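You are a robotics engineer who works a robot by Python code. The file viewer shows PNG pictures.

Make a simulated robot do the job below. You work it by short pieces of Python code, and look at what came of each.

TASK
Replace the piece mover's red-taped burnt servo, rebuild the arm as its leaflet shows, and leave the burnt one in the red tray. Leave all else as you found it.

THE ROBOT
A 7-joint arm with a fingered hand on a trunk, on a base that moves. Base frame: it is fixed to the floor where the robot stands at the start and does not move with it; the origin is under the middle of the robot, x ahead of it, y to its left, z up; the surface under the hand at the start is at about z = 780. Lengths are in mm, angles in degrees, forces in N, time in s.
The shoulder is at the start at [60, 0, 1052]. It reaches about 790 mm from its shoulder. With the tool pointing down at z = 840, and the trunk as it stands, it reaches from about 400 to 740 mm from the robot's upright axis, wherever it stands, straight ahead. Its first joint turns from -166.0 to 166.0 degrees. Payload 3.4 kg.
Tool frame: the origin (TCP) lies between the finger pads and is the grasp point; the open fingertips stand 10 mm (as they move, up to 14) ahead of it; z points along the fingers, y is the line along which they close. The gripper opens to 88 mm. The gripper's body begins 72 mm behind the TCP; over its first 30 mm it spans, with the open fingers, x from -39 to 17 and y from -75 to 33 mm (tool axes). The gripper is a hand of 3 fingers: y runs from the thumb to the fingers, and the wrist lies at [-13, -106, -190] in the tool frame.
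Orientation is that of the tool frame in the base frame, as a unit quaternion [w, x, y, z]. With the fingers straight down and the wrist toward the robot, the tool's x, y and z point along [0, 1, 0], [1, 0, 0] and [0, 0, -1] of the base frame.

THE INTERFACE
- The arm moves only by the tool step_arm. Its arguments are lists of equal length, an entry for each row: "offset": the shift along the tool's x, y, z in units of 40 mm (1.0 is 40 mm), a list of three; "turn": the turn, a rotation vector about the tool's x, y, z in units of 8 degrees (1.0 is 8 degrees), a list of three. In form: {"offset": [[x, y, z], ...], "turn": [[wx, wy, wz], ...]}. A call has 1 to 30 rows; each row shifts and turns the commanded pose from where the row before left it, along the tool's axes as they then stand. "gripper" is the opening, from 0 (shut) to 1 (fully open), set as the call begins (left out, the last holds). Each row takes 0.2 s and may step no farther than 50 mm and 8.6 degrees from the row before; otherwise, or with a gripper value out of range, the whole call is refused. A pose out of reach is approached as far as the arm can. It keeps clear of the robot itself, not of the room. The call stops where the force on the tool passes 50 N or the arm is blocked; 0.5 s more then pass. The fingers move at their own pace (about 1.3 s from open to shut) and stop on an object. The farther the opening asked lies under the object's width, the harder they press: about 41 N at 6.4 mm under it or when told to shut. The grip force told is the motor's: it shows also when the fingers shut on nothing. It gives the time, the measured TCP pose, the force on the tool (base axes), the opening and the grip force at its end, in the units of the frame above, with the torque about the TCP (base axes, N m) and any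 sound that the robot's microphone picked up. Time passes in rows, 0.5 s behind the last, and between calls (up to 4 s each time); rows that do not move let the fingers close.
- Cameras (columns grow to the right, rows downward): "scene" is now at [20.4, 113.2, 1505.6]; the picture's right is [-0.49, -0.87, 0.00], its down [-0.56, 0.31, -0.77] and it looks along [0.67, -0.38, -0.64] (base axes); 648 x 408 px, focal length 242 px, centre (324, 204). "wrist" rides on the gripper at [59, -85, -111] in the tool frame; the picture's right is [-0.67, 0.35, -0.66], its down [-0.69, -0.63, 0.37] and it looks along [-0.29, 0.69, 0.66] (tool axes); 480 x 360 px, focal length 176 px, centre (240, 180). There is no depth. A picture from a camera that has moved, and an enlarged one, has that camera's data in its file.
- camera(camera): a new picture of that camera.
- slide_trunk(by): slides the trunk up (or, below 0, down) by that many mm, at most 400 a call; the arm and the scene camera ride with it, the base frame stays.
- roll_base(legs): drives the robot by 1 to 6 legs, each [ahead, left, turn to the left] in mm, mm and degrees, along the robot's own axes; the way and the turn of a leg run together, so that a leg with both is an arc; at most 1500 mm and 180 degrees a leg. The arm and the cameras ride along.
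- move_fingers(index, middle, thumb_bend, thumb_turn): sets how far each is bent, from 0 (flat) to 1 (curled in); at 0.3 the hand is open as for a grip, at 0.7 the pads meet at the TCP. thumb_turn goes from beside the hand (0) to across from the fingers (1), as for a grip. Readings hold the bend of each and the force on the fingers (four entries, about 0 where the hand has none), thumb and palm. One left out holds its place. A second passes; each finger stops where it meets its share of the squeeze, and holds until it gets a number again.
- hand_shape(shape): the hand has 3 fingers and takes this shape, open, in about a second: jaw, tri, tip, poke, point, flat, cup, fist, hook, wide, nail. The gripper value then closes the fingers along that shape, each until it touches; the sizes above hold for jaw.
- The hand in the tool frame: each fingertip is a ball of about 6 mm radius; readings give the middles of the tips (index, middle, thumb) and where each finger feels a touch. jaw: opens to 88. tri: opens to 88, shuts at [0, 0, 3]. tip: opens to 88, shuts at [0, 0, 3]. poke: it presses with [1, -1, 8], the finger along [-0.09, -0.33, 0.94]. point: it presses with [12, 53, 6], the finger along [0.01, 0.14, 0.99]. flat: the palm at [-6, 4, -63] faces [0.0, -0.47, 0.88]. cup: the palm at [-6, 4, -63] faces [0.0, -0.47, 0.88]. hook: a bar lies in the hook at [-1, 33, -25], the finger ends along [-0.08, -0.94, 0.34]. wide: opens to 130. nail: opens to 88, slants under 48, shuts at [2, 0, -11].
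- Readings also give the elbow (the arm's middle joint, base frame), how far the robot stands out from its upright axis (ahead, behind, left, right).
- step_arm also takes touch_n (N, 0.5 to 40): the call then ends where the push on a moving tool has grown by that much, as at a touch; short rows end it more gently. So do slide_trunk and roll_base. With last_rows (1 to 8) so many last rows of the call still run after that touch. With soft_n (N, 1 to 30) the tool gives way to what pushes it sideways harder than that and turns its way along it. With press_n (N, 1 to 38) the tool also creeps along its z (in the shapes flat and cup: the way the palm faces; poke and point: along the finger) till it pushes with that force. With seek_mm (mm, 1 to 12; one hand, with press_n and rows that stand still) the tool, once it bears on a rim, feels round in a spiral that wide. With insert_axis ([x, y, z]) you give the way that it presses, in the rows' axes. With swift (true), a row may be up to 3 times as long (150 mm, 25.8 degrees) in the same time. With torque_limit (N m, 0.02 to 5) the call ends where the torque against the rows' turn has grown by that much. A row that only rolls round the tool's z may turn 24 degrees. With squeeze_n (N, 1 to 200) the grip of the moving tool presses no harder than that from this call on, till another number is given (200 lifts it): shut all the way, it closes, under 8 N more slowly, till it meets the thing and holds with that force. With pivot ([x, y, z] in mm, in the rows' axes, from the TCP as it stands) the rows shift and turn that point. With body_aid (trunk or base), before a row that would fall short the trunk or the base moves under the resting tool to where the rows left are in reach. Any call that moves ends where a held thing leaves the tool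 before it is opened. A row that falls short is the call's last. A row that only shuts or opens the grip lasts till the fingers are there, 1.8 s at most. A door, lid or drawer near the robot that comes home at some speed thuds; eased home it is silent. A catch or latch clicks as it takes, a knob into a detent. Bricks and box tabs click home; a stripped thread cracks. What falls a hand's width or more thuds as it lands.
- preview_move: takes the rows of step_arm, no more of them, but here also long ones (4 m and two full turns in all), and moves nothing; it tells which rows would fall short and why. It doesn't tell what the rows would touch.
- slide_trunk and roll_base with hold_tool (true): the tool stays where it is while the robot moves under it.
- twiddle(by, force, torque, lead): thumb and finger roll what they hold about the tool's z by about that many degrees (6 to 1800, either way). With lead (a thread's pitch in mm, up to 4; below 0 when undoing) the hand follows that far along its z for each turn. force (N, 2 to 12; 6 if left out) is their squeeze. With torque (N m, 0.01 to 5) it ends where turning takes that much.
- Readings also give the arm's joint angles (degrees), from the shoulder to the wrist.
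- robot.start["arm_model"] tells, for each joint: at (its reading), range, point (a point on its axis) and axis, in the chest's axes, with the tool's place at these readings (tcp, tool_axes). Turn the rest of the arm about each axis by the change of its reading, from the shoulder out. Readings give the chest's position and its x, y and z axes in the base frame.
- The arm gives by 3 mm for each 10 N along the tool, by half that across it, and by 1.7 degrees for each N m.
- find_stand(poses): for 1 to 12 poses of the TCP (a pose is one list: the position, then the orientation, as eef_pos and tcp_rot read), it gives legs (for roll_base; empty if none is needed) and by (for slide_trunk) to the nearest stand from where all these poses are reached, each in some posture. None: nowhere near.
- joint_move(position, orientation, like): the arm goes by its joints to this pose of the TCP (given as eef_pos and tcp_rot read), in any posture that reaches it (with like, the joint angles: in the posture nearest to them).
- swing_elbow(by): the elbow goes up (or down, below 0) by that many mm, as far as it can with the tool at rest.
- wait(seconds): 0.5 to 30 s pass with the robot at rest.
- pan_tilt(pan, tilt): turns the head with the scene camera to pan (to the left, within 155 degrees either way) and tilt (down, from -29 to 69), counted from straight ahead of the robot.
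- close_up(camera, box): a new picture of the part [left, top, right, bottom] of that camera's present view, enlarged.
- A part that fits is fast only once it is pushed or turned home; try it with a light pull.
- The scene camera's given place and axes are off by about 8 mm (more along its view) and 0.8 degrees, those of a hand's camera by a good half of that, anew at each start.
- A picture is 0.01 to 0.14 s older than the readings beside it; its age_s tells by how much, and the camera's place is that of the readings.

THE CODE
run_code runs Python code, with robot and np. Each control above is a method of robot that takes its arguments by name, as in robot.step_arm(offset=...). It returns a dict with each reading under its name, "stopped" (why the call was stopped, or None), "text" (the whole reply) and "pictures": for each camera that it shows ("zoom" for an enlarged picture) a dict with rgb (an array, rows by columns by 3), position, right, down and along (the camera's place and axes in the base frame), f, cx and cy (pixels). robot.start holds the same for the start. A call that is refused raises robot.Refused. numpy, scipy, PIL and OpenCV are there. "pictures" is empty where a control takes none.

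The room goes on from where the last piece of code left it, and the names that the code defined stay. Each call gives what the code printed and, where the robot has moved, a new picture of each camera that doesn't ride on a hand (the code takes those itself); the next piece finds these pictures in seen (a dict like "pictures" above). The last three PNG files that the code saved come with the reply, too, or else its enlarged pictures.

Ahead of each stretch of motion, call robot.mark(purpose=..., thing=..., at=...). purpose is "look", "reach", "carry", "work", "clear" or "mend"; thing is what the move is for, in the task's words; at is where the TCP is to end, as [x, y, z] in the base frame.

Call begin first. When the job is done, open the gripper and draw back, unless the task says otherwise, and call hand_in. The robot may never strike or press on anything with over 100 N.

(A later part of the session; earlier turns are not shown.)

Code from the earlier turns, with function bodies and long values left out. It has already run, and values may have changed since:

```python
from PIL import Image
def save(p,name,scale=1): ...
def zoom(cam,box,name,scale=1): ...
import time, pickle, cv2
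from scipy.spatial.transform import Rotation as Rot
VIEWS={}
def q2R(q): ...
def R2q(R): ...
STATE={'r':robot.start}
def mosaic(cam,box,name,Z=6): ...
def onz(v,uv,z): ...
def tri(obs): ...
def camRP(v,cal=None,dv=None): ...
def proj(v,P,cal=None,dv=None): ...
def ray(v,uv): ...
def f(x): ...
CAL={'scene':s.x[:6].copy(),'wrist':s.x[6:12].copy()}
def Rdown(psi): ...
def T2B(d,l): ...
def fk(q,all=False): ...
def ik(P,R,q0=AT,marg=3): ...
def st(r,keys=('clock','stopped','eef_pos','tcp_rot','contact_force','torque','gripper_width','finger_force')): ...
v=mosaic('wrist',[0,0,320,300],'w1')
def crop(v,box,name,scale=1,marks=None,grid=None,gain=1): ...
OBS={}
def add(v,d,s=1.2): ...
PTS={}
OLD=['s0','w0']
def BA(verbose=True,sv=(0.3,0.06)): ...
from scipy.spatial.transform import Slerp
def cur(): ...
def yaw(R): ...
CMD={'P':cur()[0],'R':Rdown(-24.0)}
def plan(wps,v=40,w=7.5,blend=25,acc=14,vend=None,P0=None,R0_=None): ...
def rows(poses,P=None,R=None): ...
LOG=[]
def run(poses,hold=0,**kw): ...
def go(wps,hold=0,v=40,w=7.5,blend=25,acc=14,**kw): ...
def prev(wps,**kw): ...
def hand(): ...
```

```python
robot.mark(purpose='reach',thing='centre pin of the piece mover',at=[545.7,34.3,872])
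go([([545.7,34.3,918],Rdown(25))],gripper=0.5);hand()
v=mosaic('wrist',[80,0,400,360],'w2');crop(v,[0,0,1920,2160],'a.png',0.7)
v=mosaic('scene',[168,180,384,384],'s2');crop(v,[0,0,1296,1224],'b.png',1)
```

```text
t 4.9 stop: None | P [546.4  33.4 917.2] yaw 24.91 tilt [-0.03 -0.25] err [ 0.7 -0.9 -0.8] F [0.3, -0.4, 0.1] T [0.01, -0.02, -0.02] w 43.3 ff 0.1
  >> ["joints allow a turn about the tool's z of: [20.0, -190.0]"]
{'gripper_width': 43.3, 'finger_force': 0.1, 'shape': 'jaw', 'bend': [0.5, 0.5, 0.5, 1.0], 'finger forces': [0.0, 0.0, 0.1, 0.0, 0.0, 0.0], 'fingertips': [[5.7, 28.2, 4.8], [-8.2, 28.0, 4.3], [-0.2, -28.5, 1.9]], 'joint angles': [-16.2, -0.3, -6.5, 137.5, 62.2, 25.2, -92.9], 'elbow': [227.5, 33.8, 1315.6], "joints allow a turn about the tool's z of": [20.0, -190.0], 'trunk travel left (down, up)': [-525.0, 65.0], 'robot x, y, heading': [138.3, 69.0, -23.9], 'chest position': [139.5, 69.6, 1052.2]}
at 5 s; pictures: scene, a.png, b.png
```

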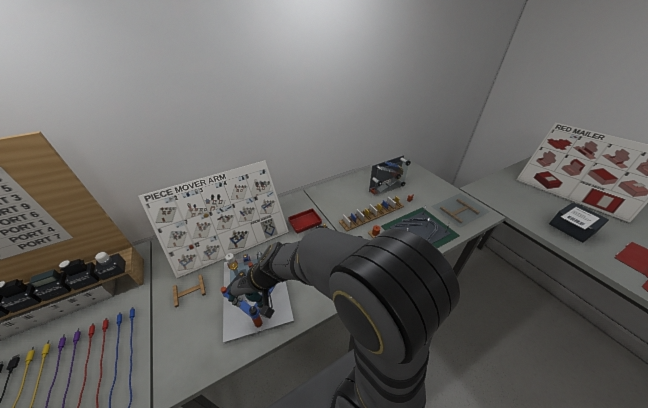

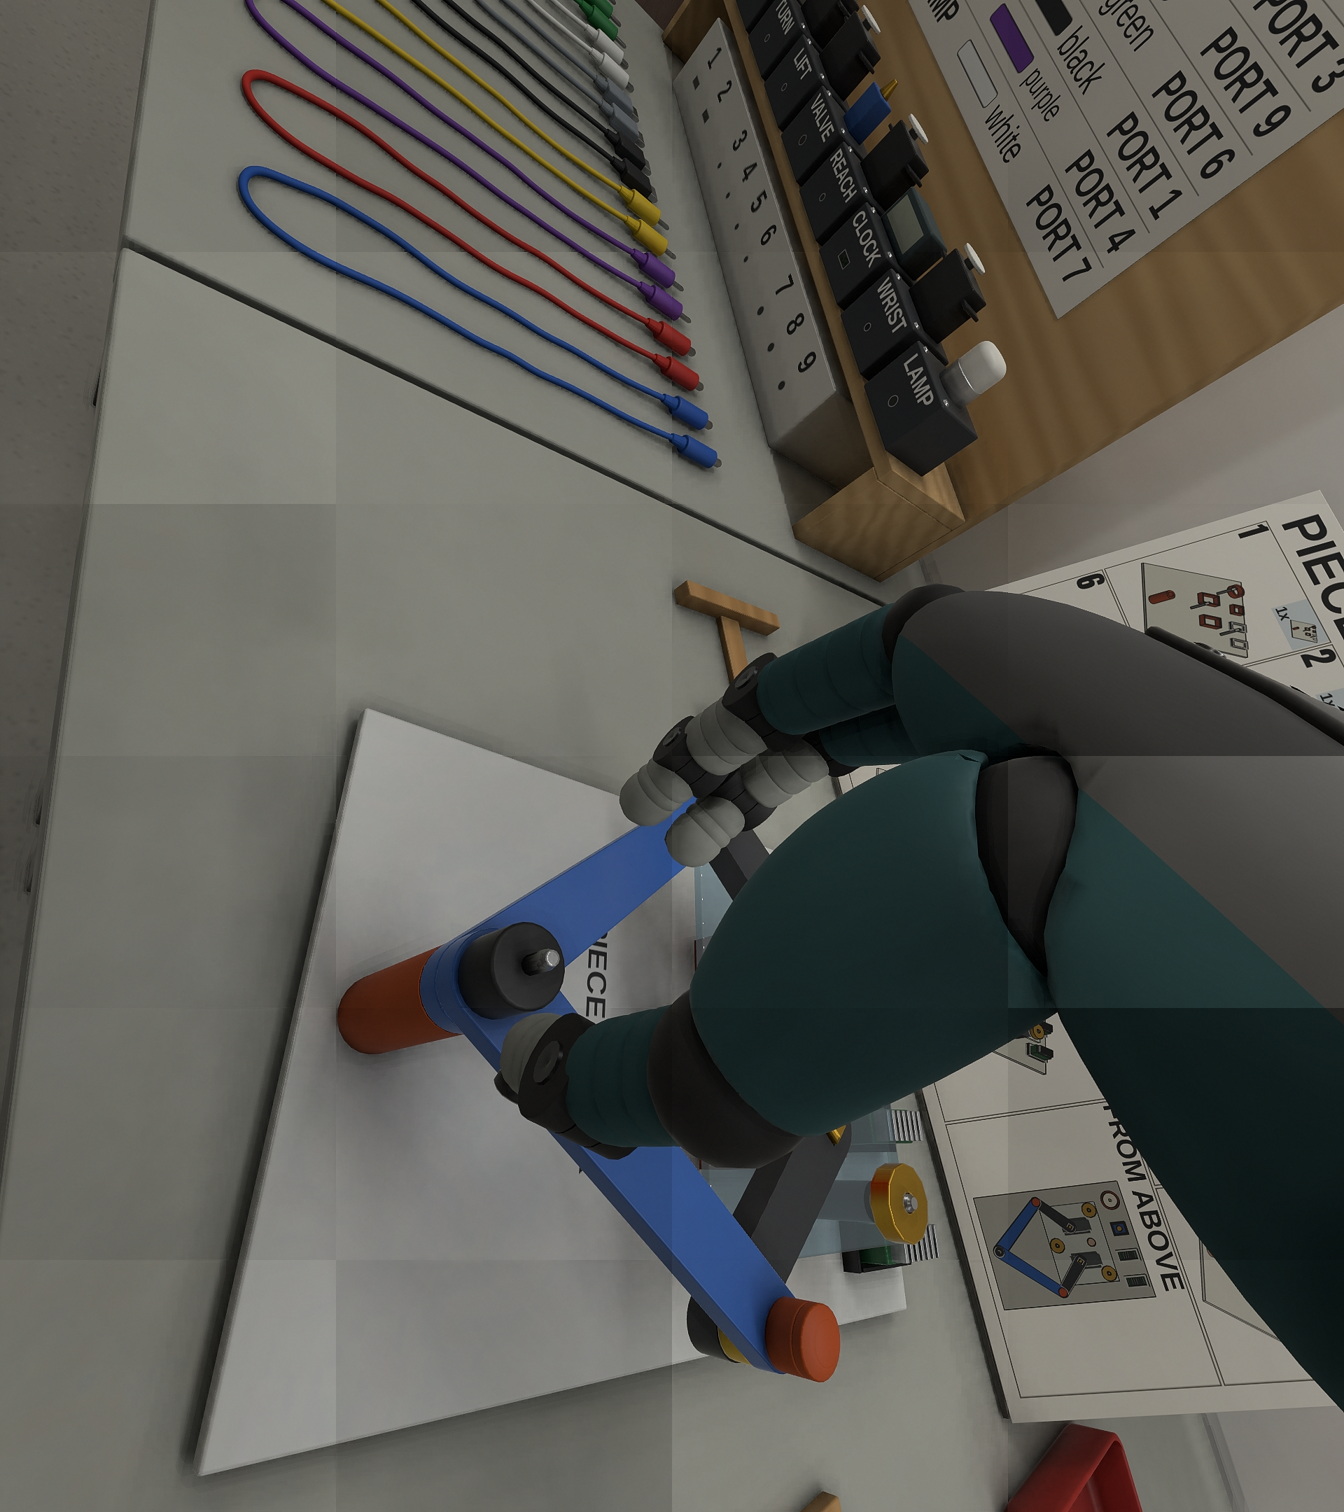

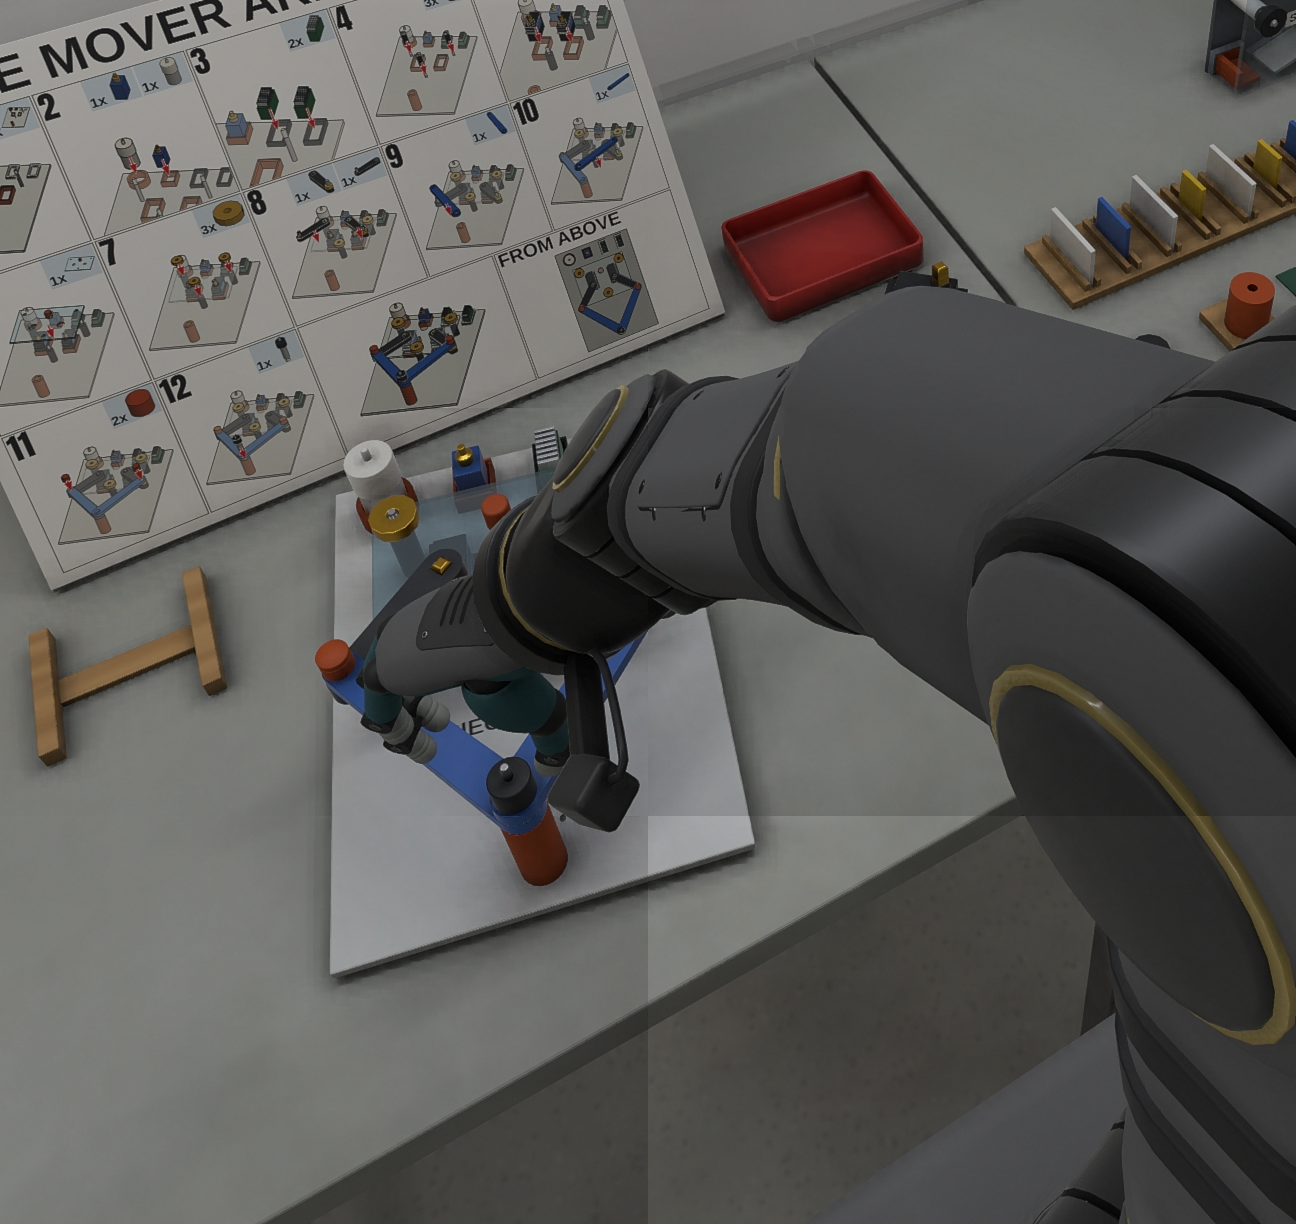

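```python
def tips(v):
    if isinstance(v,str): v=VIEWS[v]
    return v['tcp']+np.array(v['state']['fingertips'])@q2R(v['q']).T
def ball(v,C,r=6,n=40):
    R,p=camRP(v);d=C-p;D=np.linalg.norm(d);d/=D;a=np.cross(d,[.3,.5,.8]);a/=np.linalg.norm(a);b=np.cross(d,a)
    t=np.linspace(0,2*np.pi,n,endpoint=False)[:,None]
    return proj(v,C+r*(np.cos(t)*a+np.sin(t)*b))
def tile(ims,name,cols=3):
    h=max(i.shape[0] for i in ims);w=max(i.shape[1] for i in ims);rws=(len(ims)+cols-1)//cols
    out=np.zeros((rws*(h+4),cols*(w+4),3),np.uint8)
    for k,i in enumerate(ims): out[(k//cols)*(h+4):(k//cols)*(h+4)+i.shape[0],(k%cols)*(w+4):(k%cols)*(w+4)+i.shape[1]]=i
    Image.fromarray(out).save(name)
def patches(v,items,name,half=30,scale=4,cols=4,gain=1.3):
    """items: dict name->uv guess. shows patches centred on the guess with a green dot"""
    ims=[]
    for k,uv in items.items():
        c=np.round(uv).astype(int);im=crop(v,[c[0]-half,c[1]-half,c[0]+half,c[1]+half],None,scale,marks=[np.array(uv)],gain=gain,grid=10 if half<=30 else 20)
        cv2.putText(im,k,(30,im.shape[0]-8),0,0.5,(255,0,255),1);ims.append(im)
    tile(ims,name,cols)
g={k:np.array(x)/0.7 for k,x in dict(pin=(551,957),capR=(820,1342),studR=(913,1202),bFL=(366,709),bFR=(201,1475),bBR=(906,1308),leafBR=(1013,1422),leafTL=(1320,491)).items()}
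patches('w2',g,'a.png',half=30,scale=5)
crop('w2',[680,1000,1200,1660],'b.png',1.6,marks=[ball('w2',c) for c in tips('w2')],gain=1.3,grid=50)
crop('s2',[360,660,640,860],'c.png',3.5,marks=[ball('s2',c,n=20) for c in tips('s2')],gain=1.3,grid=20)
```

```text
at 5 s; pictures: a.png, b.png, c.png
```

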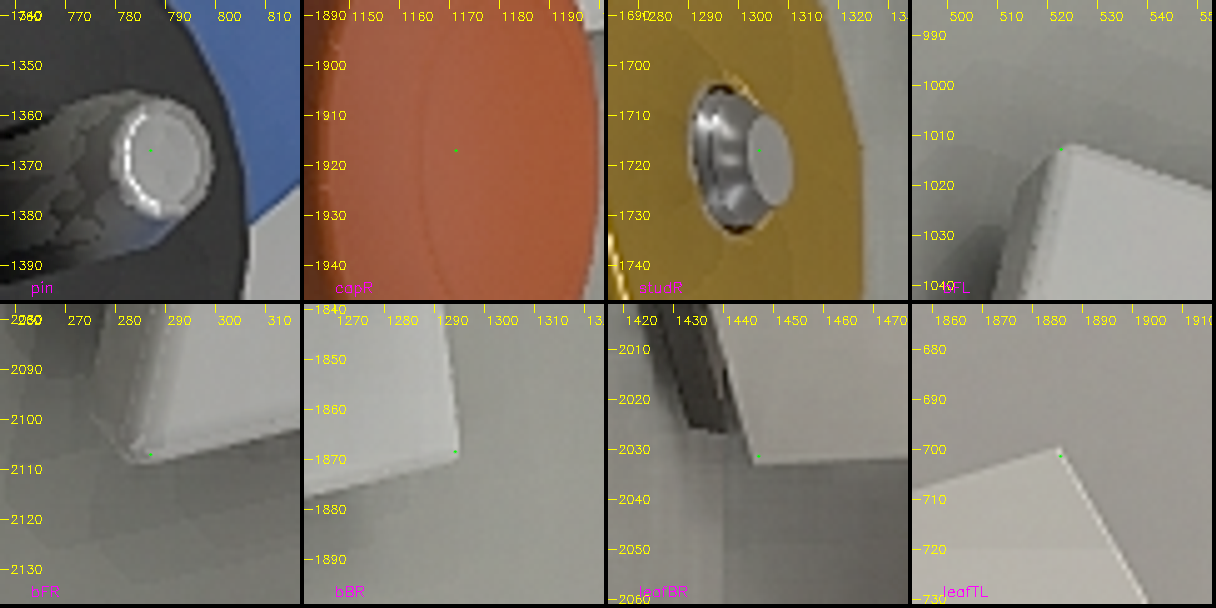

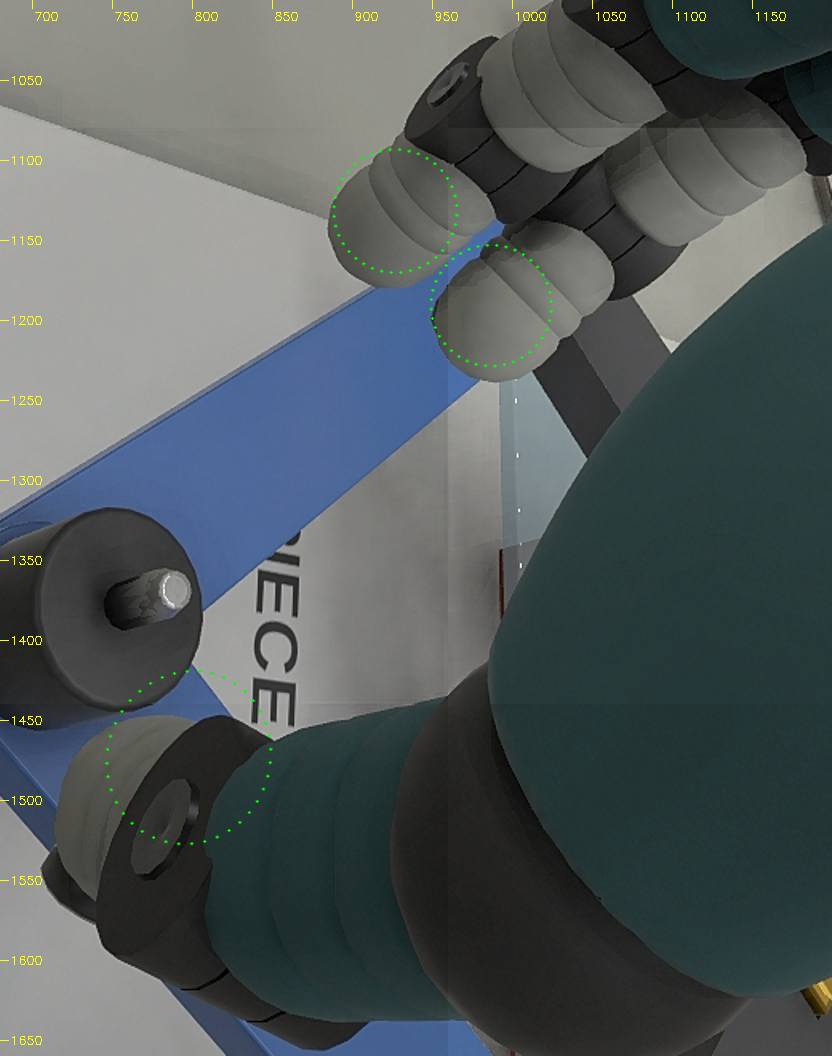

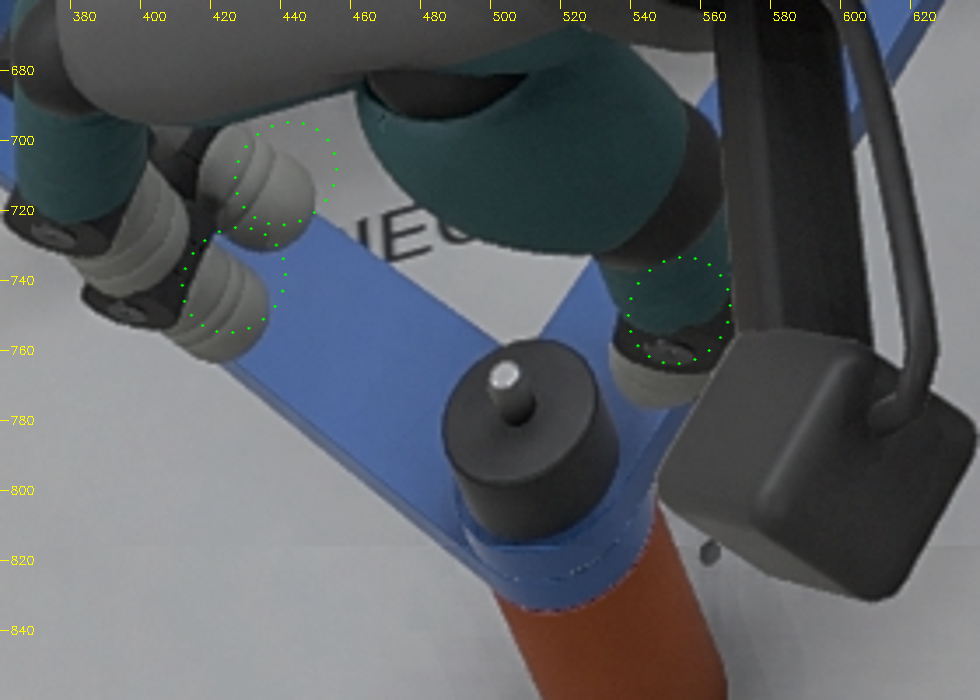

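```python
PRI={}
def BA(verbose=True,sv=(0.3,0.06),show=None):
    vs=sorted({k[0] for k in OBS}); cnt={}
    for k in OBS: cnt[k[1]]=cnt.get(k[1],0)+1
    ns=[n for n in sorted(cnt) if cnt[n]>=2 or n in PRI]
    for n in ns:
        if n not in PTS: PTS[n]=PRI[n][0].copy() if n in PRI else tri([(k[0],o[0]) for k,o in OBS.items() if k[1]==n])[0]
    ni={n:i for i,n in enumerate(ns)}
    per={v:[(ni[k[1]],o[0],o[1]) for k,o in OBS.items() if k[0]==v and k[1] in ni] for v in vs}
    vs=[v for v in vs if per[v]]
    per={v:(np.array([a[0] for a in per[v]]),np.array([a[1] for a in per[v]]),np.array([a[2] for a in per[v]])) for v in vs}
    o0=15+6*len(vs)
    def dvof(x,j,v):
        dv=x[15+6*j:21+6*j].copy()
        if v in OLD:
            p=VIEWS[v]['position'];a=np.radians(x[14]);dv[0]+=x[12]-a*p[1];dv[1]+=x[13]+a*p[0];dv[5]+=x[14]
        return dv
    def fv(x,j):
        v=vs[j];cal={'scene':x[:6],'wrist':x[6:12]};P=x[o0:].reshape(-1,3)
        i,uv,s=per[v];return ((proj(v,P[i],cal,dvof(x,j,v))-uv)/s[:,None]).ravel()
    x=np.r_[CAL['scene'],CAL['wrist'],np.zeros(o0-12),np.ravel([PTS[n] for n in ns])]
    mu=np.zeros(len(x));W=np.zeros(len(x))
    W[:o0]=1/np.r_[[6]*3,[.6]*3,[3]*3,[.35]*3,1.5,1.5,.2,np.tile(np.repeat(sv,3),len(vs))]**2
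    for n in ns:
        if n in PRI: mu[o0+3*ni[n]:o0+3*ni[n]+3]=PRI[n][0];W[o0+3*ni[n]:o0+3*ni[n]+3]=1/np.broadcast_to(PRI[n][1],3)**2
    for it in range(15):
        Hh=np.diag(W+1e-9);g=W*(x-mu);allr=[]
        for j,v in enumerate(vs):
            r=fv(x,j);allr.append(r);cols=list(range(15))+list(range(15+6*j,21+6*j));pi=per[v][0]
            J=np.zeros((len(r),21+3*len(pi)))
            for a,c in enumerate(cols):
                d=x.copy();d[c]+=1e-4;J[:,a]=(fv(d,j)-r)/1e-4
            for c in range(3):
                d=x.copy();d[o0+c::3]+=1e-4;J[np.arange(len(r)),21+3*np.repeat(np.arange(len(pi)),2)+c]=(fv(d,j)-r)/1e-4
            w=1/(1+(r/2)**2);idx=np.r_[cols,(o0+3*pi[:,None]+np.arange(3)).ravel()]
            Hh[np.ix_(idx,idx)]+=J.T@(J*w[:,None]);g[idx]+=J.T@(r*w)
        dx=-np.linalg.solve(Hh,g);x=x+dx
        if np.abs(dx).max()<3e-3:break
    sd=np.sqrt(np.diag(np.linalg.inv(Hh)))
    CAL['scene']=x[:6].copy();CAL['wrist']=x[6:12].copy()
    for j,v in enumerate(vs): VIEWS[v]['dv']=dvof(x,j,v)
    for n in ns: PTS[n]=x[o0+3*ni[n]:o0+3*ni[n]+3].copy()
    print('rms',np.sqrt(np.mean(np.concatenate(allr)**2)).round(2),'scene',x[:6],sd[:6],'\n wrist',x[6:12],sd[6:12],'old',x[12:15])
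    if verbose:
        for v in vs: print(v,VIEWS[v]['dv'],end='; ')
        print()
        for n in ns:
            if (show is None and not n.startswith('_')) or (show is not None and n in show): print(n,PTS[n],sd[o0+3*ni[n]:o0+3*ni[n]+3].round(1),{k[0]:float(np.linalg.norm(proj(k[0],PTS[n])-o[0]).round(1)) for k,o in OBS.items() if k[1]==n},(PTS[n]-PRI[n][0]) if n in PRI else '')
add('w2',dict(pin=(789.5,1369),studR=(1306.5,1719),bFL=(524,1011.5),bFR=(286,2108.5),bBR=(1295.5,1870),leafBR=(1446,2033),leafTL=(1885.7,699.5)),1.0)
add('w2',dict(capR=(1172,1917)),2.5)
add('s1',dict(leafTL=(467,277)),1.2)
add('s2',dict(pin=(503.7,767),leafBR=(724,313),leafBL=(54.5,588),bFL=(330,974),bFR=(754,843),studL=(392,512.5),motor=(364,450),spare=(939,265)),1.0)
add('w2',{'i2':(924,1140),'m2':(990,1199)},3);add('s2',{'i2':(421.5,748.5),'m2':(435.5,716.5)},1.2)
T=tips('w2');PRI['i2']=(T[0],0.7);PRI['m2']=(T[1],0.7)
BA()
```

```text
rms 0.54 scene [ 1.35 -2.63  4.66 -0.55 -0.44  0.63] [2.37 2.12 2.76 0.14 0.19 0.18] 
 wrist [ 3.23  0.25 14.15  0.16  0.28 -0.57] [0.69 0.63 1.03 0.18 0.14 0.17] old [ 1.3  -0.72 -0.01]
s0 [ 1.37 -0.74  0.02 -0.01 -0.02 -0.03]; s1 [ 0.02 -0.   -0.02  0.01  0.01  0.02]; s2 [-0.05  0.02  0.    0.01  0.    0.  ]; w0 [ 1.33 -0.8  -0.04 -0.02 -0.02  0.01]; w1 [-0.15 -0.24 -0.04 -0.03  0.02 -0.04]; w2 [ 0.03  0.27 -0.    0.03  0.02  0.03]; 
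bBL [813.81 -42.11 789.6 ] [4.4 1.7 4.4] {'s1': 0.4, 's0': 0.5} 
bBR [ 697.4  -201.28  790.49] [2.1 2.  2.3] {'w1': 1.2, 's0': 0.4, 'w2': 0.2} 
bFL [591.76 120.99 790.  ] [1.4 0.8 2. ] {'s1': 0.3, 's0': 0.4, 'w0': 0.4, 'w2': 0.5, 's2': 0.3} 
bFR [475.27 -38.06 790.04] [0.7 0.7 2. ] {'s1': 0.5, 's0': 0.2, 'w0': 1.1, 'w2': 0.2, 's2': 0.7} 
blue [744.4  -92.6  835.95] [2.9 1.5 2.8] {'w1': 0.4, 's1': 0.1, 's0': 0.3} 
capL [674.06  36.59 862.68] [1.7 0.8 1.6] {'w1': 1.0, 's1': 0.3, 's0': 0.4, 'w0': 3.1} 
capR [578.92 -89.93 872.8 ] [1.2 1.1 1.9] {'w1': 0.3, 'w2': 0.7} 
i2 [569.64  50.3  912.38] [0.6 0.5 0.6] {'w2': 0.7, 's2': 0.5} [ 0.07 -0.13  0.07]
knob [688.61 -73.01 847.1 ] [2.7 1.3 2.9] {'w1': 2.4, 's1': 1.0, 's0': 0.5} 
leafBL [890.5   90.52 788.47] [3.3 1.5 2.3] {'w1': 0.8, 's1': 0.2, 's0': 2.2, 'w0': 0.9, 's2': 0.7} 
leafBR [ 727.8  -287.43  789.02] [2.5 2.8 2.6] {'w2': 0.0, 's2': 0.1} 
leafTL [1026.31   34.28 1044.34] [4.1 2.  1.6] {'w2': 0.2, 's1': 0.4} 
m2 [575.7   37.76 913.22] [0.6 0.5 0.6] {'w2': 1.4, 's2': 0.9} [0.45 0.03 0.35]
motor [774.9  -53.41 851.03] [2.4 1.3 2. ] {'w1': 0.7, 's1': 0.2, 's0': 0.6, 'w0': 0.6, 's2': 0.3} 
pin [550.8   28.74 883.98] [1.  0.5 1.5] {'w1': 0.2, 's1': 0.6, 's0': 0.8, 'w0': 1.6, 'w2': 0.8, 's2': 0.4} 
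shaftL [683.92 -32.49 846.41] [1.9 1.  2. ] {'w1': 0.7, 's1': 0.4, 's0': 0.5, 'w0': 1.2} 
shaftR [650.88 -81.07 843.7 ] [2.6 1.4 3.3] {'w1': 0.6, 's1': 0.2, 's0': 0.2} 
socket [ 535.59 -346.31  811.14] [1.6 2.4 2.3] {'s0': 0.4, 'w0': 0.7} 
spare [ 607.19 -368.13  839.5 ] [1.8 2.6 2.2] {'s1': 0.3, 's0': 0.4, 'w0': 2.2, 's2': 0.6} 
studF [641.16 -36.68 842.32] [1.7 0.9 2. ] {'w1': 0.2, 's1': 0.8, 's0': 0.2, 'w0': 4.4} 
studL [732.55 -38.05 845.07] [2.1 1.1 2. ] {'w1': 0.5, 's1': 0.4, 's0': 0.4, 'w0': 0.8, 's2': 0.4} 
studR [ 668.95 -125.6   844.96] [1.7 1.4 1.8] {'w1': 0.8, 's1': 0.1, 's0': 0.3, 'w0': 1.3, 'w2': 0.6}
at 5 s; pictures: none, as the robot has not moved
```

```python
import inspect
CALPRI=np.r_[6,6,16,[.6]*3,4,4,15,[.45]*3]
_c=BA.__code__
def BA(verbose=True,sv=(0.3,0.06),show=None):
    vs=sorted({k[0] for k in OBS}); cnt={}
    for k in OBS: cnt[k[1]]=cnt.get(k[1],0)+1
    ns=[n for n in sorted(cnt) if cnt[n]>=2 or n in PRI]
    for n in ns:
        if n not in PTS: PTS[n]=PRI[n][0].copy() if n in PRI else tri([(k[0],o[0]) for k,o in OBS.items() if k[1]==n])[0]
    ni={n:i for i,n in enumerate(ns)}
    per={v:[(ni[k[1]],o[0],o[1]) for k,o in OBS.items() if k[0]==v and k[1] in ni] for v in vs}
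    vs=[v for v in vs if per[v]]
    per={v:(np.array([a[0] for a in per[v]]),np.array([a[1] for a in per[v]]),np.array([a[2] for a in per[v]])) for v in vs}
    o0=15+6*len(vs)
    def dvof(x,j,v):
        dv=x[15+6*j:21+6*j].copy()
        if v in OLD:
            p=VIEWS[v]['position'];a=np.radians(x[14]);dv[0]+=x[12]-a*p[1];dv[1]+=x[13]+a*p[0];dv[5]+=x[14]
        return dv
    def fv(x,j):
        v=vs[j];cal={'scene':x[:6],'wrist':x[6:12]};P=x[o0:].reshape(-1,3)
        i,uv,s=per[v];return ((proj(v,P[i],cal,dvof(x,j,v))-uv)/s[:,None]).ravel()
    x=np.r_[CAL['scene'],CAL['wrist'],np.zeros(o0-12),np.ravel([PTS[n] for n in ns])]
    mu=np.zeros(len(x));W=np.zeros(len(x))
    W[:o0]=1/np.r_[CALPRI,1.5,1.5,.2,np.tile(np.repeat(sv,3),len(vs))]**2
    for n in ns:
        if n in PRI: mu[o0+3*ni[n]:o0+3*ni[n]+3]=PRI[n][0];W[o0+3*ni[n]:o0+3*ni[n]+3]=1/np.broadcast_to(PRI[n][1],3)**2
    for it in range(15):
        Hh=np.diag(W+1e-9);g=W*(x-mu);allr=[]
        for j,v in enumerate(vs):
            r=fv(x,j);allr.append(r);cols=list(range(15))+list(range(15+6*j,21+6*j));pi=per[v][0]
            J=np.zeros((len(r),21+3*len(pi)))
            for a,c in enumerate(cols):
                d=x.copy();d[c]+=1e-4;J[:,a]=(fv(d,j)-r)/1e-4
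            for c in range(3):
                d=x.copy();d[o0+c::3]+=1e-4;J[np.arange(len(r)),21+3*np.repeat(np.arange(len(pi)),2)+c]=(fv(d,j)-r)/1e-4
            w=1/(1+(r/2)**2);idx=np.r_[cols,(o0+3*pi[:,None]+np.arange(3)).ravel()]
            Hh[np.ix_(idx,idx)]+=J.T@(J*w[:,None]);g[idx]+=J.T@(r*w)
        dx=-np.linalg.solve(Hh,g);x=x+dx
        if np.abs(dx).max()<3e-3:break
    sd=np.sqrt(np.diag(np.linalg.inv(Hh)))
    CAL['scene']=x[:6].copy();CAL['wrist']=x[6:12].copy()
    for j,v in enumerate(vs): VIEWS[v]['dv']=dvof(x,j,v)
    for n in ns: PTS[n]=x[o0+3*ni[n]:o0+3*ni[n]+3].copy()
    print('rms',np.sqrt(np.mean(np.concatenate(allr)**2)).round(2),'scene',x[:6],sd[:6],'\n wrist',x[6:12],sd[6:12],'old',x[12:15])
    if verbose:
        for v in vs: print(v,VIEWS[v]['dv'],end='; ')
        print()
        for n in ns:
            if (show is None and not n.startswith('_')) or (show is not None and n in show): print(n,PTS[n],sd[o0+3*ni[n]:o0+3*ni[n]+3].round(1),{k[0]:float(np.linalg.norm(proj(k[0],PTS[n])-o[0]).round(1)) for k,o in OBS.items() if k[1]==n},(PTS[n]-PRI[n][0]) if n in PRI else '')
BA(show=['pin','bFL','bFR','bBR','capL','capR','studL','studR','studF','i2','m2','socket'])
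from scipy.ndimage import map_coordinates,gaussian_filter
def circ(C,r,n=60,a0=0,a1=360):
    t=np.radians(np.linspace(a0,a1,n,endpoint=(a1-a0)<360));return np.array(C)+r*np.stack([np.cos(t),np.sin(t),0*t],1)
P=PTS['pin']
ims=[]
for v,h,sc in(('w2',170,1.5),('w1',255,1),('w0',170,1.5),('s1',85,3)):
    c=proj(v,P-[0,0,25])
    ims.append(crop(v,[c[0]-h,c[1]-h,c[0]+h,c[1]+h],None,sc,marks=[proj(v,circ(P-[0,0,dz],r,40)) for dz,r in((10,10),(24,10),(40,12))],gain=1.4))
tile(ims,'a.png',2)
```

```text
rms 0.54 scene [ 1.01 -2.07  5.76 -0.56 -0.42  0.67] [2.42 2.16 3.08 0.14 0.2  0.2 ] 
 wrist [ 2.83  0.33 15.81  0.12  0.26 -0.54] [0.71 0.64 1.1  0.19 0.15 0.18] old [ 1.22 -0.63 -0.01]
s0 [ 1.29 -0.67  0.02 -0.02 -0.02 -0.04]; s1 [ 0.03  0.01 -0.02  0.02  0.    0.02]; s2 [-0.05  0.03  0.    0.02  0.    0.01]; w0 [ 1.24 -0.7  -0.01 -0.01 -0.02  0.02]; w1 [-0.07 -0.08 -0.02 -0.01  0.01 -0.03]; w2 [0.   0.09 0.04 0.01 0.02 0.01]; 
bBR [ 698.08 -201.71  788.86] [2.2 2.1 2.5] {'w1': 1.2, 's0': 0.4, 'w2': 0.2} 
bFL [592.68 120.83 788.45] [1.5 0.8 2.1] {'s1': 0.2, 's0': 0.4, 'w0': 0.3, 'w2': 0.5, 's2': 0.4} 
bFR [475.99 -38.22 788.46] [0.7 0.7 2.1] {'s1': 0.4, 's0': 0.2, 'w0': 1.2, 'w2': 0.2, 's2': 0.7} 
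capL [675.13  36.25 861.01] [1.8 0.8 1.8] {'w1': 1.1, 's1': 0.3, 's0': 0.4, 'w0': 3.2} 
capR [579.85 -90.4  871.04] [1.3 1.2 2. ] {'w1': 0.2, 'w2': 0.4} 
i2 [569.53  50.24 912.16] [0.6 0.5 0.6] {'w2': 1.6, 's2': 0.6} [-0.04 -0.19 -0.15]
m2 [575.56  37.77 912.98] [0.6 0.5 0.6] {'w2': 1.7, 's2': 1.2} [0.31 0.03 0.11]
pin [551.82  28.51 882.24] [1.1 0.5 1.6] {'w1': 0.4, 's1': 0.4, 's0': 0.8, 'w0': 1.9, 'w2': 0.4, 's2': 0.2} 
socket [ 536.23 -346.87  809.27] [1.7 2.6 2.5] {'s0': 0.4, 'w0': 0.7} 
studF [642.22 -37.08 840.49] [1.8 1.  2.2] {'w1': 0.2, 's1': 0.8, 's0': 0.2, 'w0': 4.5} 
studL [733.64 -38.5  843.3 ] [2.3 1.3 2.1] {'w1': 0.6, 's1': 0.4, 's0': 0.4, 'w0': 0.7, 's2': 0.4} 
studR [ 669.84 -126.06  843.27] [1.8 1.5 2. ] {'w1': 0.9, 's1': 0.1, 's0': 0.3, 'w0': 1.2, 'w2': 0.6}
at 5 s; pictures: a.png
```

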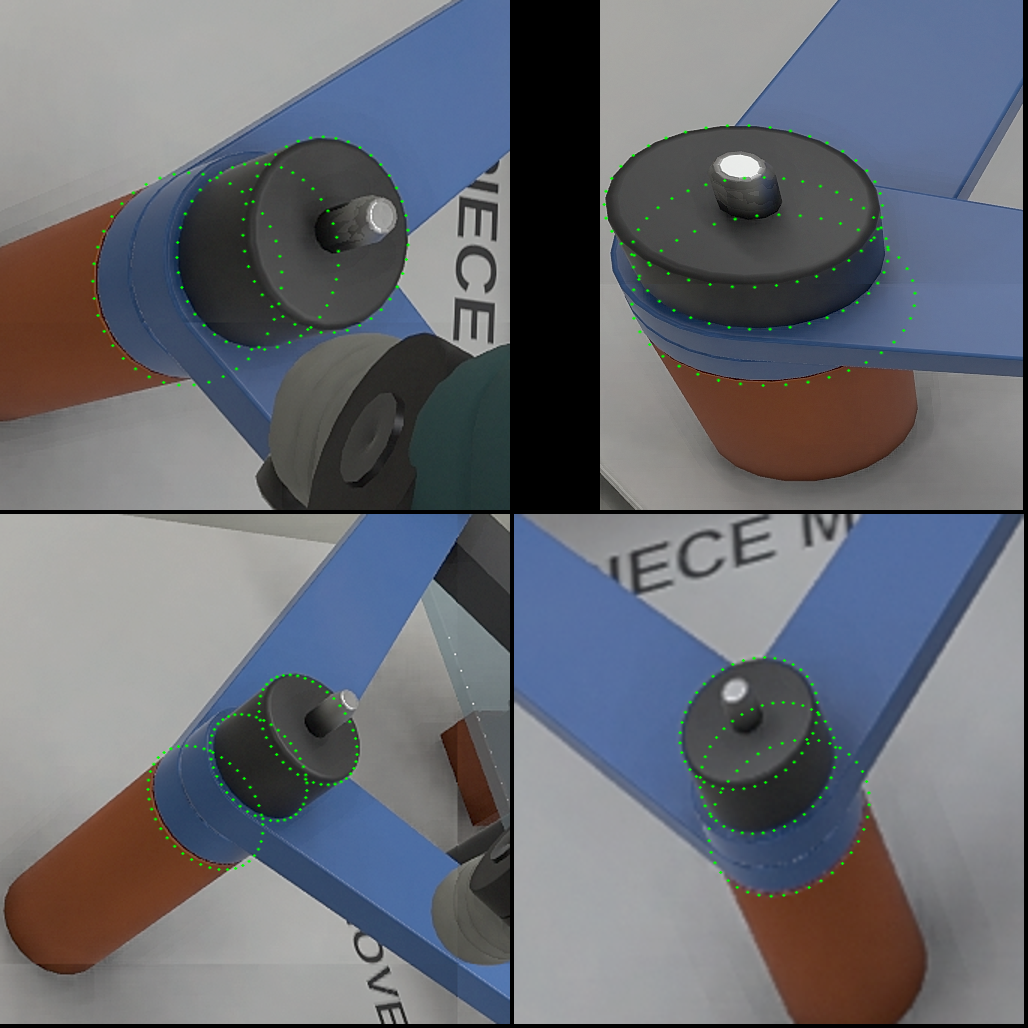

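```python
def wv(name,box=(160,120,320,300)): return mosaic('wrist',list(box),name)
R=Rdown(25)
tgt=np.array([551.8,28.5,870])+R[:,0]*1.0-R[:,1]*0.8
robot.mark(purpose='reach',thing='centre pin of the piece mover',at=list(tgt))
go([(tgt+[0,0,22],R),(tgt,R)],v=20,acc=8,blend=10);print(tgt);hand()
v=wv('w3')
P=PTS['pin']
crop(v,[0,0,960,1080],'a.png',1,marks=[proj(v,circ(P-[0,0,dz],r,40)) for dz,r in((10,10),(24,10))]+[ball(v,c) for c in tips(v)],gain=1.4)
```

```text
t 6.4 stop: None | P [550.8  27.8 869.9] yaw 24.91 tilt [-0.03 -0.25] err [ 0.15 -1.27 -0.1 ] F [-0.5, 0.3, -0.2] T [0.03, 0.02, -0.01] w 43.3 ff 0.1
  >> ["joints allow a turn about the tool's z of: [20.0, -200.0]"]
[550.65  29.07 870.  ]
{'gripper_width': 43.3, 'finger_force': 0.1, 'shape': 'jaw', 'bend': [0.5, 0.5, 0.5, 1.0], 'finger forces': [0.1, 0.1, 0.0, 0.1, 0.0, 0.1], 'fingertips': [[5.7, 28.2, 4.8], [-8.2, 28.0, 4.3], [-0.2, -28.5, 1.9]], 'joint angles': [-14.2, 9.7, -5.4, 137.5, 84.1, 23.5, -117.1], 'elbow': [272.1, 28.8, 1303.2], "joints allow a turn about the tool's z of": [20.0, -200.0], 'trunk travel left (down, up)': [-525.0, 65.0], 'robot x, y, heading': [138.3, 69.0, -23.9], 'chest position': [141.1, 69.6, 1051.6]}
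at 6 s; pictures: scene, a.png
```

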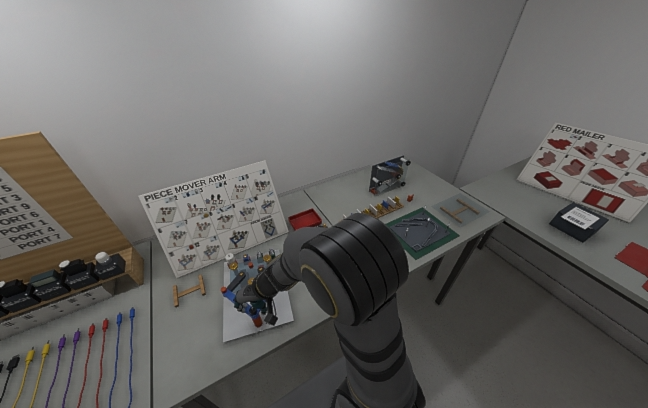

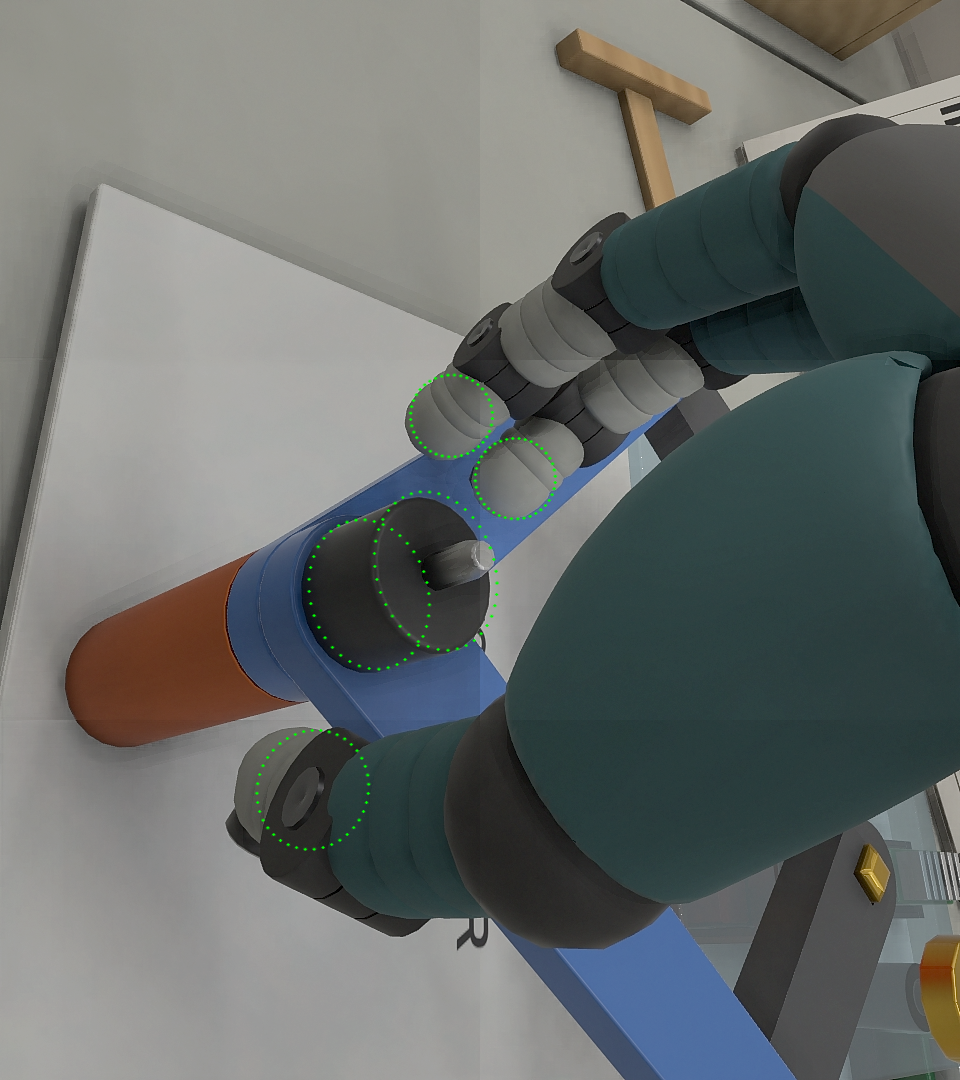

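```python
add('w3',dict(pin=(483,554.5),bFL=(100.5,183),shaftR=(877,873)),1.2)
BA(show=['pin','bFL','capL','capR','studL','studR','studF','i2','m2','socket'])
def tool(P):
    p,R=cur();return (np.array(P)-p)@R
print(tool(PTS['pin']),tool(PTS['pin']-[0,0,16]))
P=PTS['pin']
crop('w3',[280,360,600,720],'a.png',2.5,marks=[proj('w3',circ(P-[0,0,dz],r,40)) for dz,r in((10,10),(24,10),(0,1.5))]+[ball('w3',c) for c in tips('w3')],gain=1.4)
```

```text
rms 0.56 scene [ 0.99 -3.22  3.54 -0.56 -0.38  0.62] [2.4  2.08 2.74 0.14 0.2  0.19] 
 wrist [ 3.33  0.12 16.17  0.07  0.23 -0.57] [0.68 0.6  1.04 0.18 0.14 0.17] old [ 0.48 -0.41 -0.01]
s0 [ 0.56 -0.44  0.02 -0.02 -0.02 -0.04]; s1 [ 0.03  0.02 -0.01  0.01  0.    0.02]; s2 [-0.06  0.03 -0.    0.02  0.    0.01]; w0 [ 0.47 -0.46 -0.01 -0.02 -0.03  0.02]; w1 [-0.07 -0.1  -0.06 -0.01  0.02 -0.03]; w2 [-0.3   0.13 -0.11  0.02  0.06  0.01]; w3 [ 0.32 -0.02  0.18  0.   -0.04 -0.  ]; 
bFL [593.05 120.98 787.34] [1.4 0.8 1.9] {'s1': 0.2, 's0': 0.4, 'w0': 0.2, 'w2': 0.8, 's2': 0.3, 'w3': 0.5} 
capL [676.16  36.04 860.01] [1.7 0.8 1.6] {'w1': 1.3, 's1': 0.4, 's0': 0.4, 'w0': 3.2} 
capR [580.55 -91.28 870.11] [1.2 1.1 1.9] {'w1': 0.1, 'w2': 0.1} 
i2 [569.58  50.23 912.14] [0.6 0.5 0.6] {'w2': 1.9, 's2': 0.7} [ 0.   -0.2  -0.17]
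m2 [575.59  37.76 912.96] [0.6 0.5 0.6] {'w2': 1.8, 's2': 1.3} [0.35 0.02 0.1 ]
pin [552.4   28.31 881.27] [1.  0.5 1.4] {'w1': 0.3, 's1': 0.3, 's0': 0.8, 'w0': 2.3, 'w2': 0.2, 's2': 0.0, 'w3': 0.5} 
socket [ 536.68 -348.97  808.24] [1.6 2.4 2.4] {'s0': 0.4, 'w0': 0.8} 
studF [643.09 -37.64 839.43] [1.6 0.9 2. ] {'w1': 0.3, 's1': 0.9, 's0': 0.2, 'w0': 4.5} 
studL [734.86 -39.05 842.22] [2.1 1.2 1.9] {'w1': 0.6, 's1': 0.4, 's0': 0.5, 'w0': 0.6, 's2': 0.5} 
studR [ 670.9  -127.05  842.17] [1.7 1.4 1.9] {'w1': 0.9, 's1': 0.1, 's0': 0.2, 'w0': 1.2, 'w2': 0.7} 
[ -0.25   1.64 -11.37] [-0.19  1.68  4.63]
at 6 s; pictures: a.png
```

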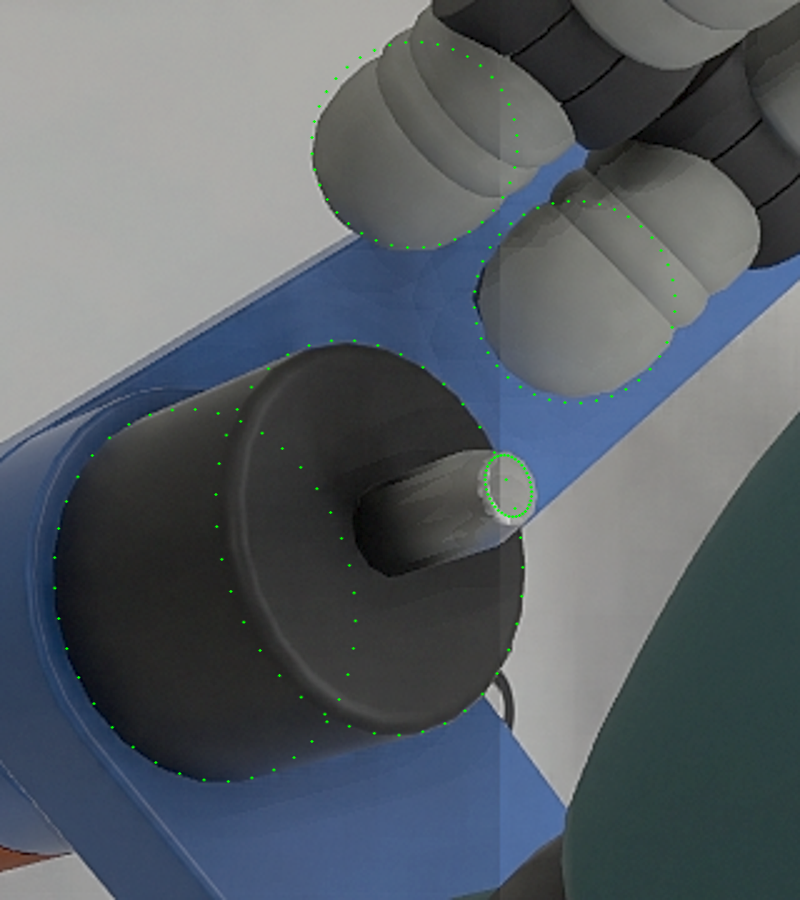

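```python
R=CMD['R']
run([(CMD['P']+R@np.array([0.8,0.8,1.0]),R)],hold=4,gripper=0,squeeze_n=15);hand()
v=wv('w4')
P=PTS['pin']
crop(v,[200,300,700,850],'a.png',1.6,marks=[proj(v,circ(P-[0,0,dz],r,40)) for dz,r in((10,10),(24,10))]+[ball(v,c) for c in tips(v)],gain=1.4)
```

```text
t 7.9 stop: None | P [551.5  30.4 869.4] yaw 24.91 tilt [-0.03 -0.25] err [0.46 0.27 0.4 ] F [-0.4, 0.2, 0.0] T [0.01, -0.01, -0.03] w 11.7 ff 10.1
  >> ['mean force: [0.34, 0.15, 0.19]', 'touch: [[2.9, 5.8, 3.0], [-7.2, 6.1, 5.0], [-0.7, -12.8, 2.9]]', "joints allow a turn about the tool's z of: [10.0, -200.0]"]
{'mean force': [0.34, 0.15, 0.19], 'gripper_width': 11.7, 'finger_force': 10.1, 'shape': 'jaw', 'bend': [0.66, 0.66, 0.61, 1.0], 'finger forces': [2.1, 1.3, 0.0, 0.0, 3.2, 0.0], 'fingertips': [[5.1, 10.0, 3.8], [-8.9, 10.4, 3.5], [0.5, -17.5, 2.7]], 'touch': [[2.9, 5.8, 3.0], [-7.2, 6.1, 5.0], [-0.7, -12.8, 2.9]], 'joint angles': [-14.3, 10.0, -5.2, 137.4, 84.9, 23.3, -117.7], 'elbow': [272.3, 28.9, 1302.3], "joints allow a turn about the tool's z of": [10.0, -200.0], 'trunk travel left (down, up)': [-525.0, 65.0], 'robot x, y, heading': [138.3, 69.0, -23.9], 'chest position': [141.1, 69.6, 1051.6]}
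at 8 s; pictures: scene, a.png
```

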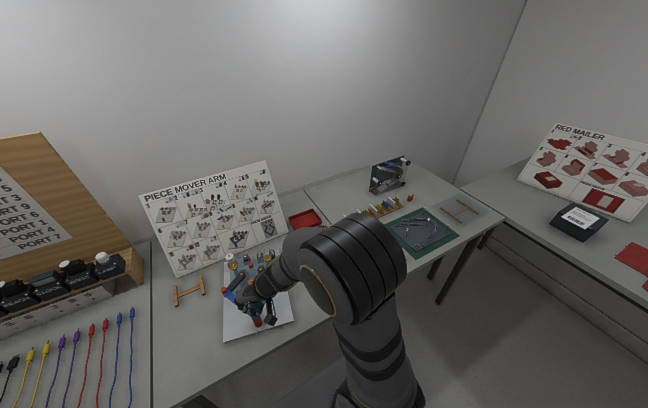

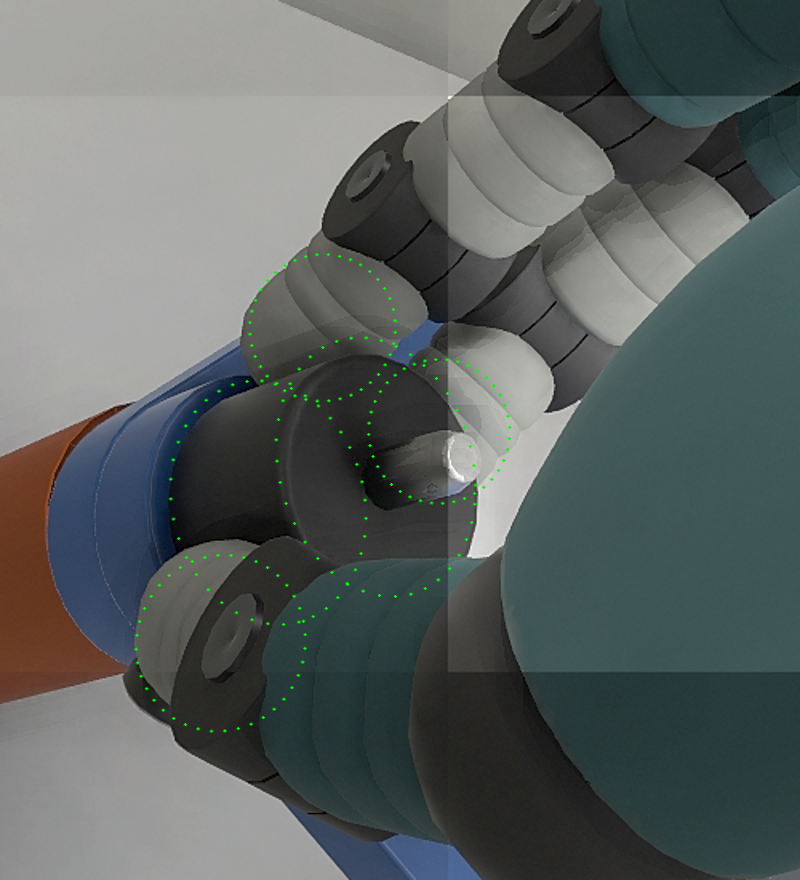

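```python
crop('w4',[0,0,960,1080],'a.png',1,marks=[proj('w4',PTS[k]) for k in('bFL','shaftR','pin','leafBL')],gain=1.4)
patches('w4',{k:proj('w4',PTS[k]) for k in('bFL','shaftR','pin')},'b.png',half=30,scale=5)
for n in('w2','w3','w4'):
    v=VIEWS[n];R=q2R(v['q']);print(v['position'],v['tcp'],(v['position']-v['tcp'])@R,v['right'],v['state']['joint angles'])
    s=v['state'];Rc=np.array(s['chest axes']).T;p,r=fk(s['joint angles']);print('  fk',Rc@p+s['chest position'],Rc@p+s['chest position']-v['tcp'])
```

```text
[ 445.3   52.  1028.2] [546.4  33.4 917.2] [  59.02  -84.12 -111.03] [ 0.6  -0.46  0.66] [-16.2, -0.3, -6.5, 137.5, 62.2, 25.2, -92.9]
  fk [546.46  33.5  918.57] [0.06 0.1  1.37]
[448.4  46.8 980.7] [550.8  27.8 869.9] [  59.93  -85.13 -110.84] [ 0.6  -0.46  0.66] [-14.2, 9.7, -5.4, 137.5, 84.1, 23.5, -117.1]
  fk [552.37  28.47 870.5 ] [1.57 0.67 0.6 ]
[450.5  48.6 979.3] [551.5  30.4 869.4] [  58.62  -84.19 -109.93] [ 0.6  -0.46  0.66] [-14.3, 10.0, -5.2, 137.4, 84.9, 23.3, -117.7]
  fk [553.37  29.63 869.45] [ 1.87 -0.77  0.05]
at 8 s; pictures: a.png, b.png
```

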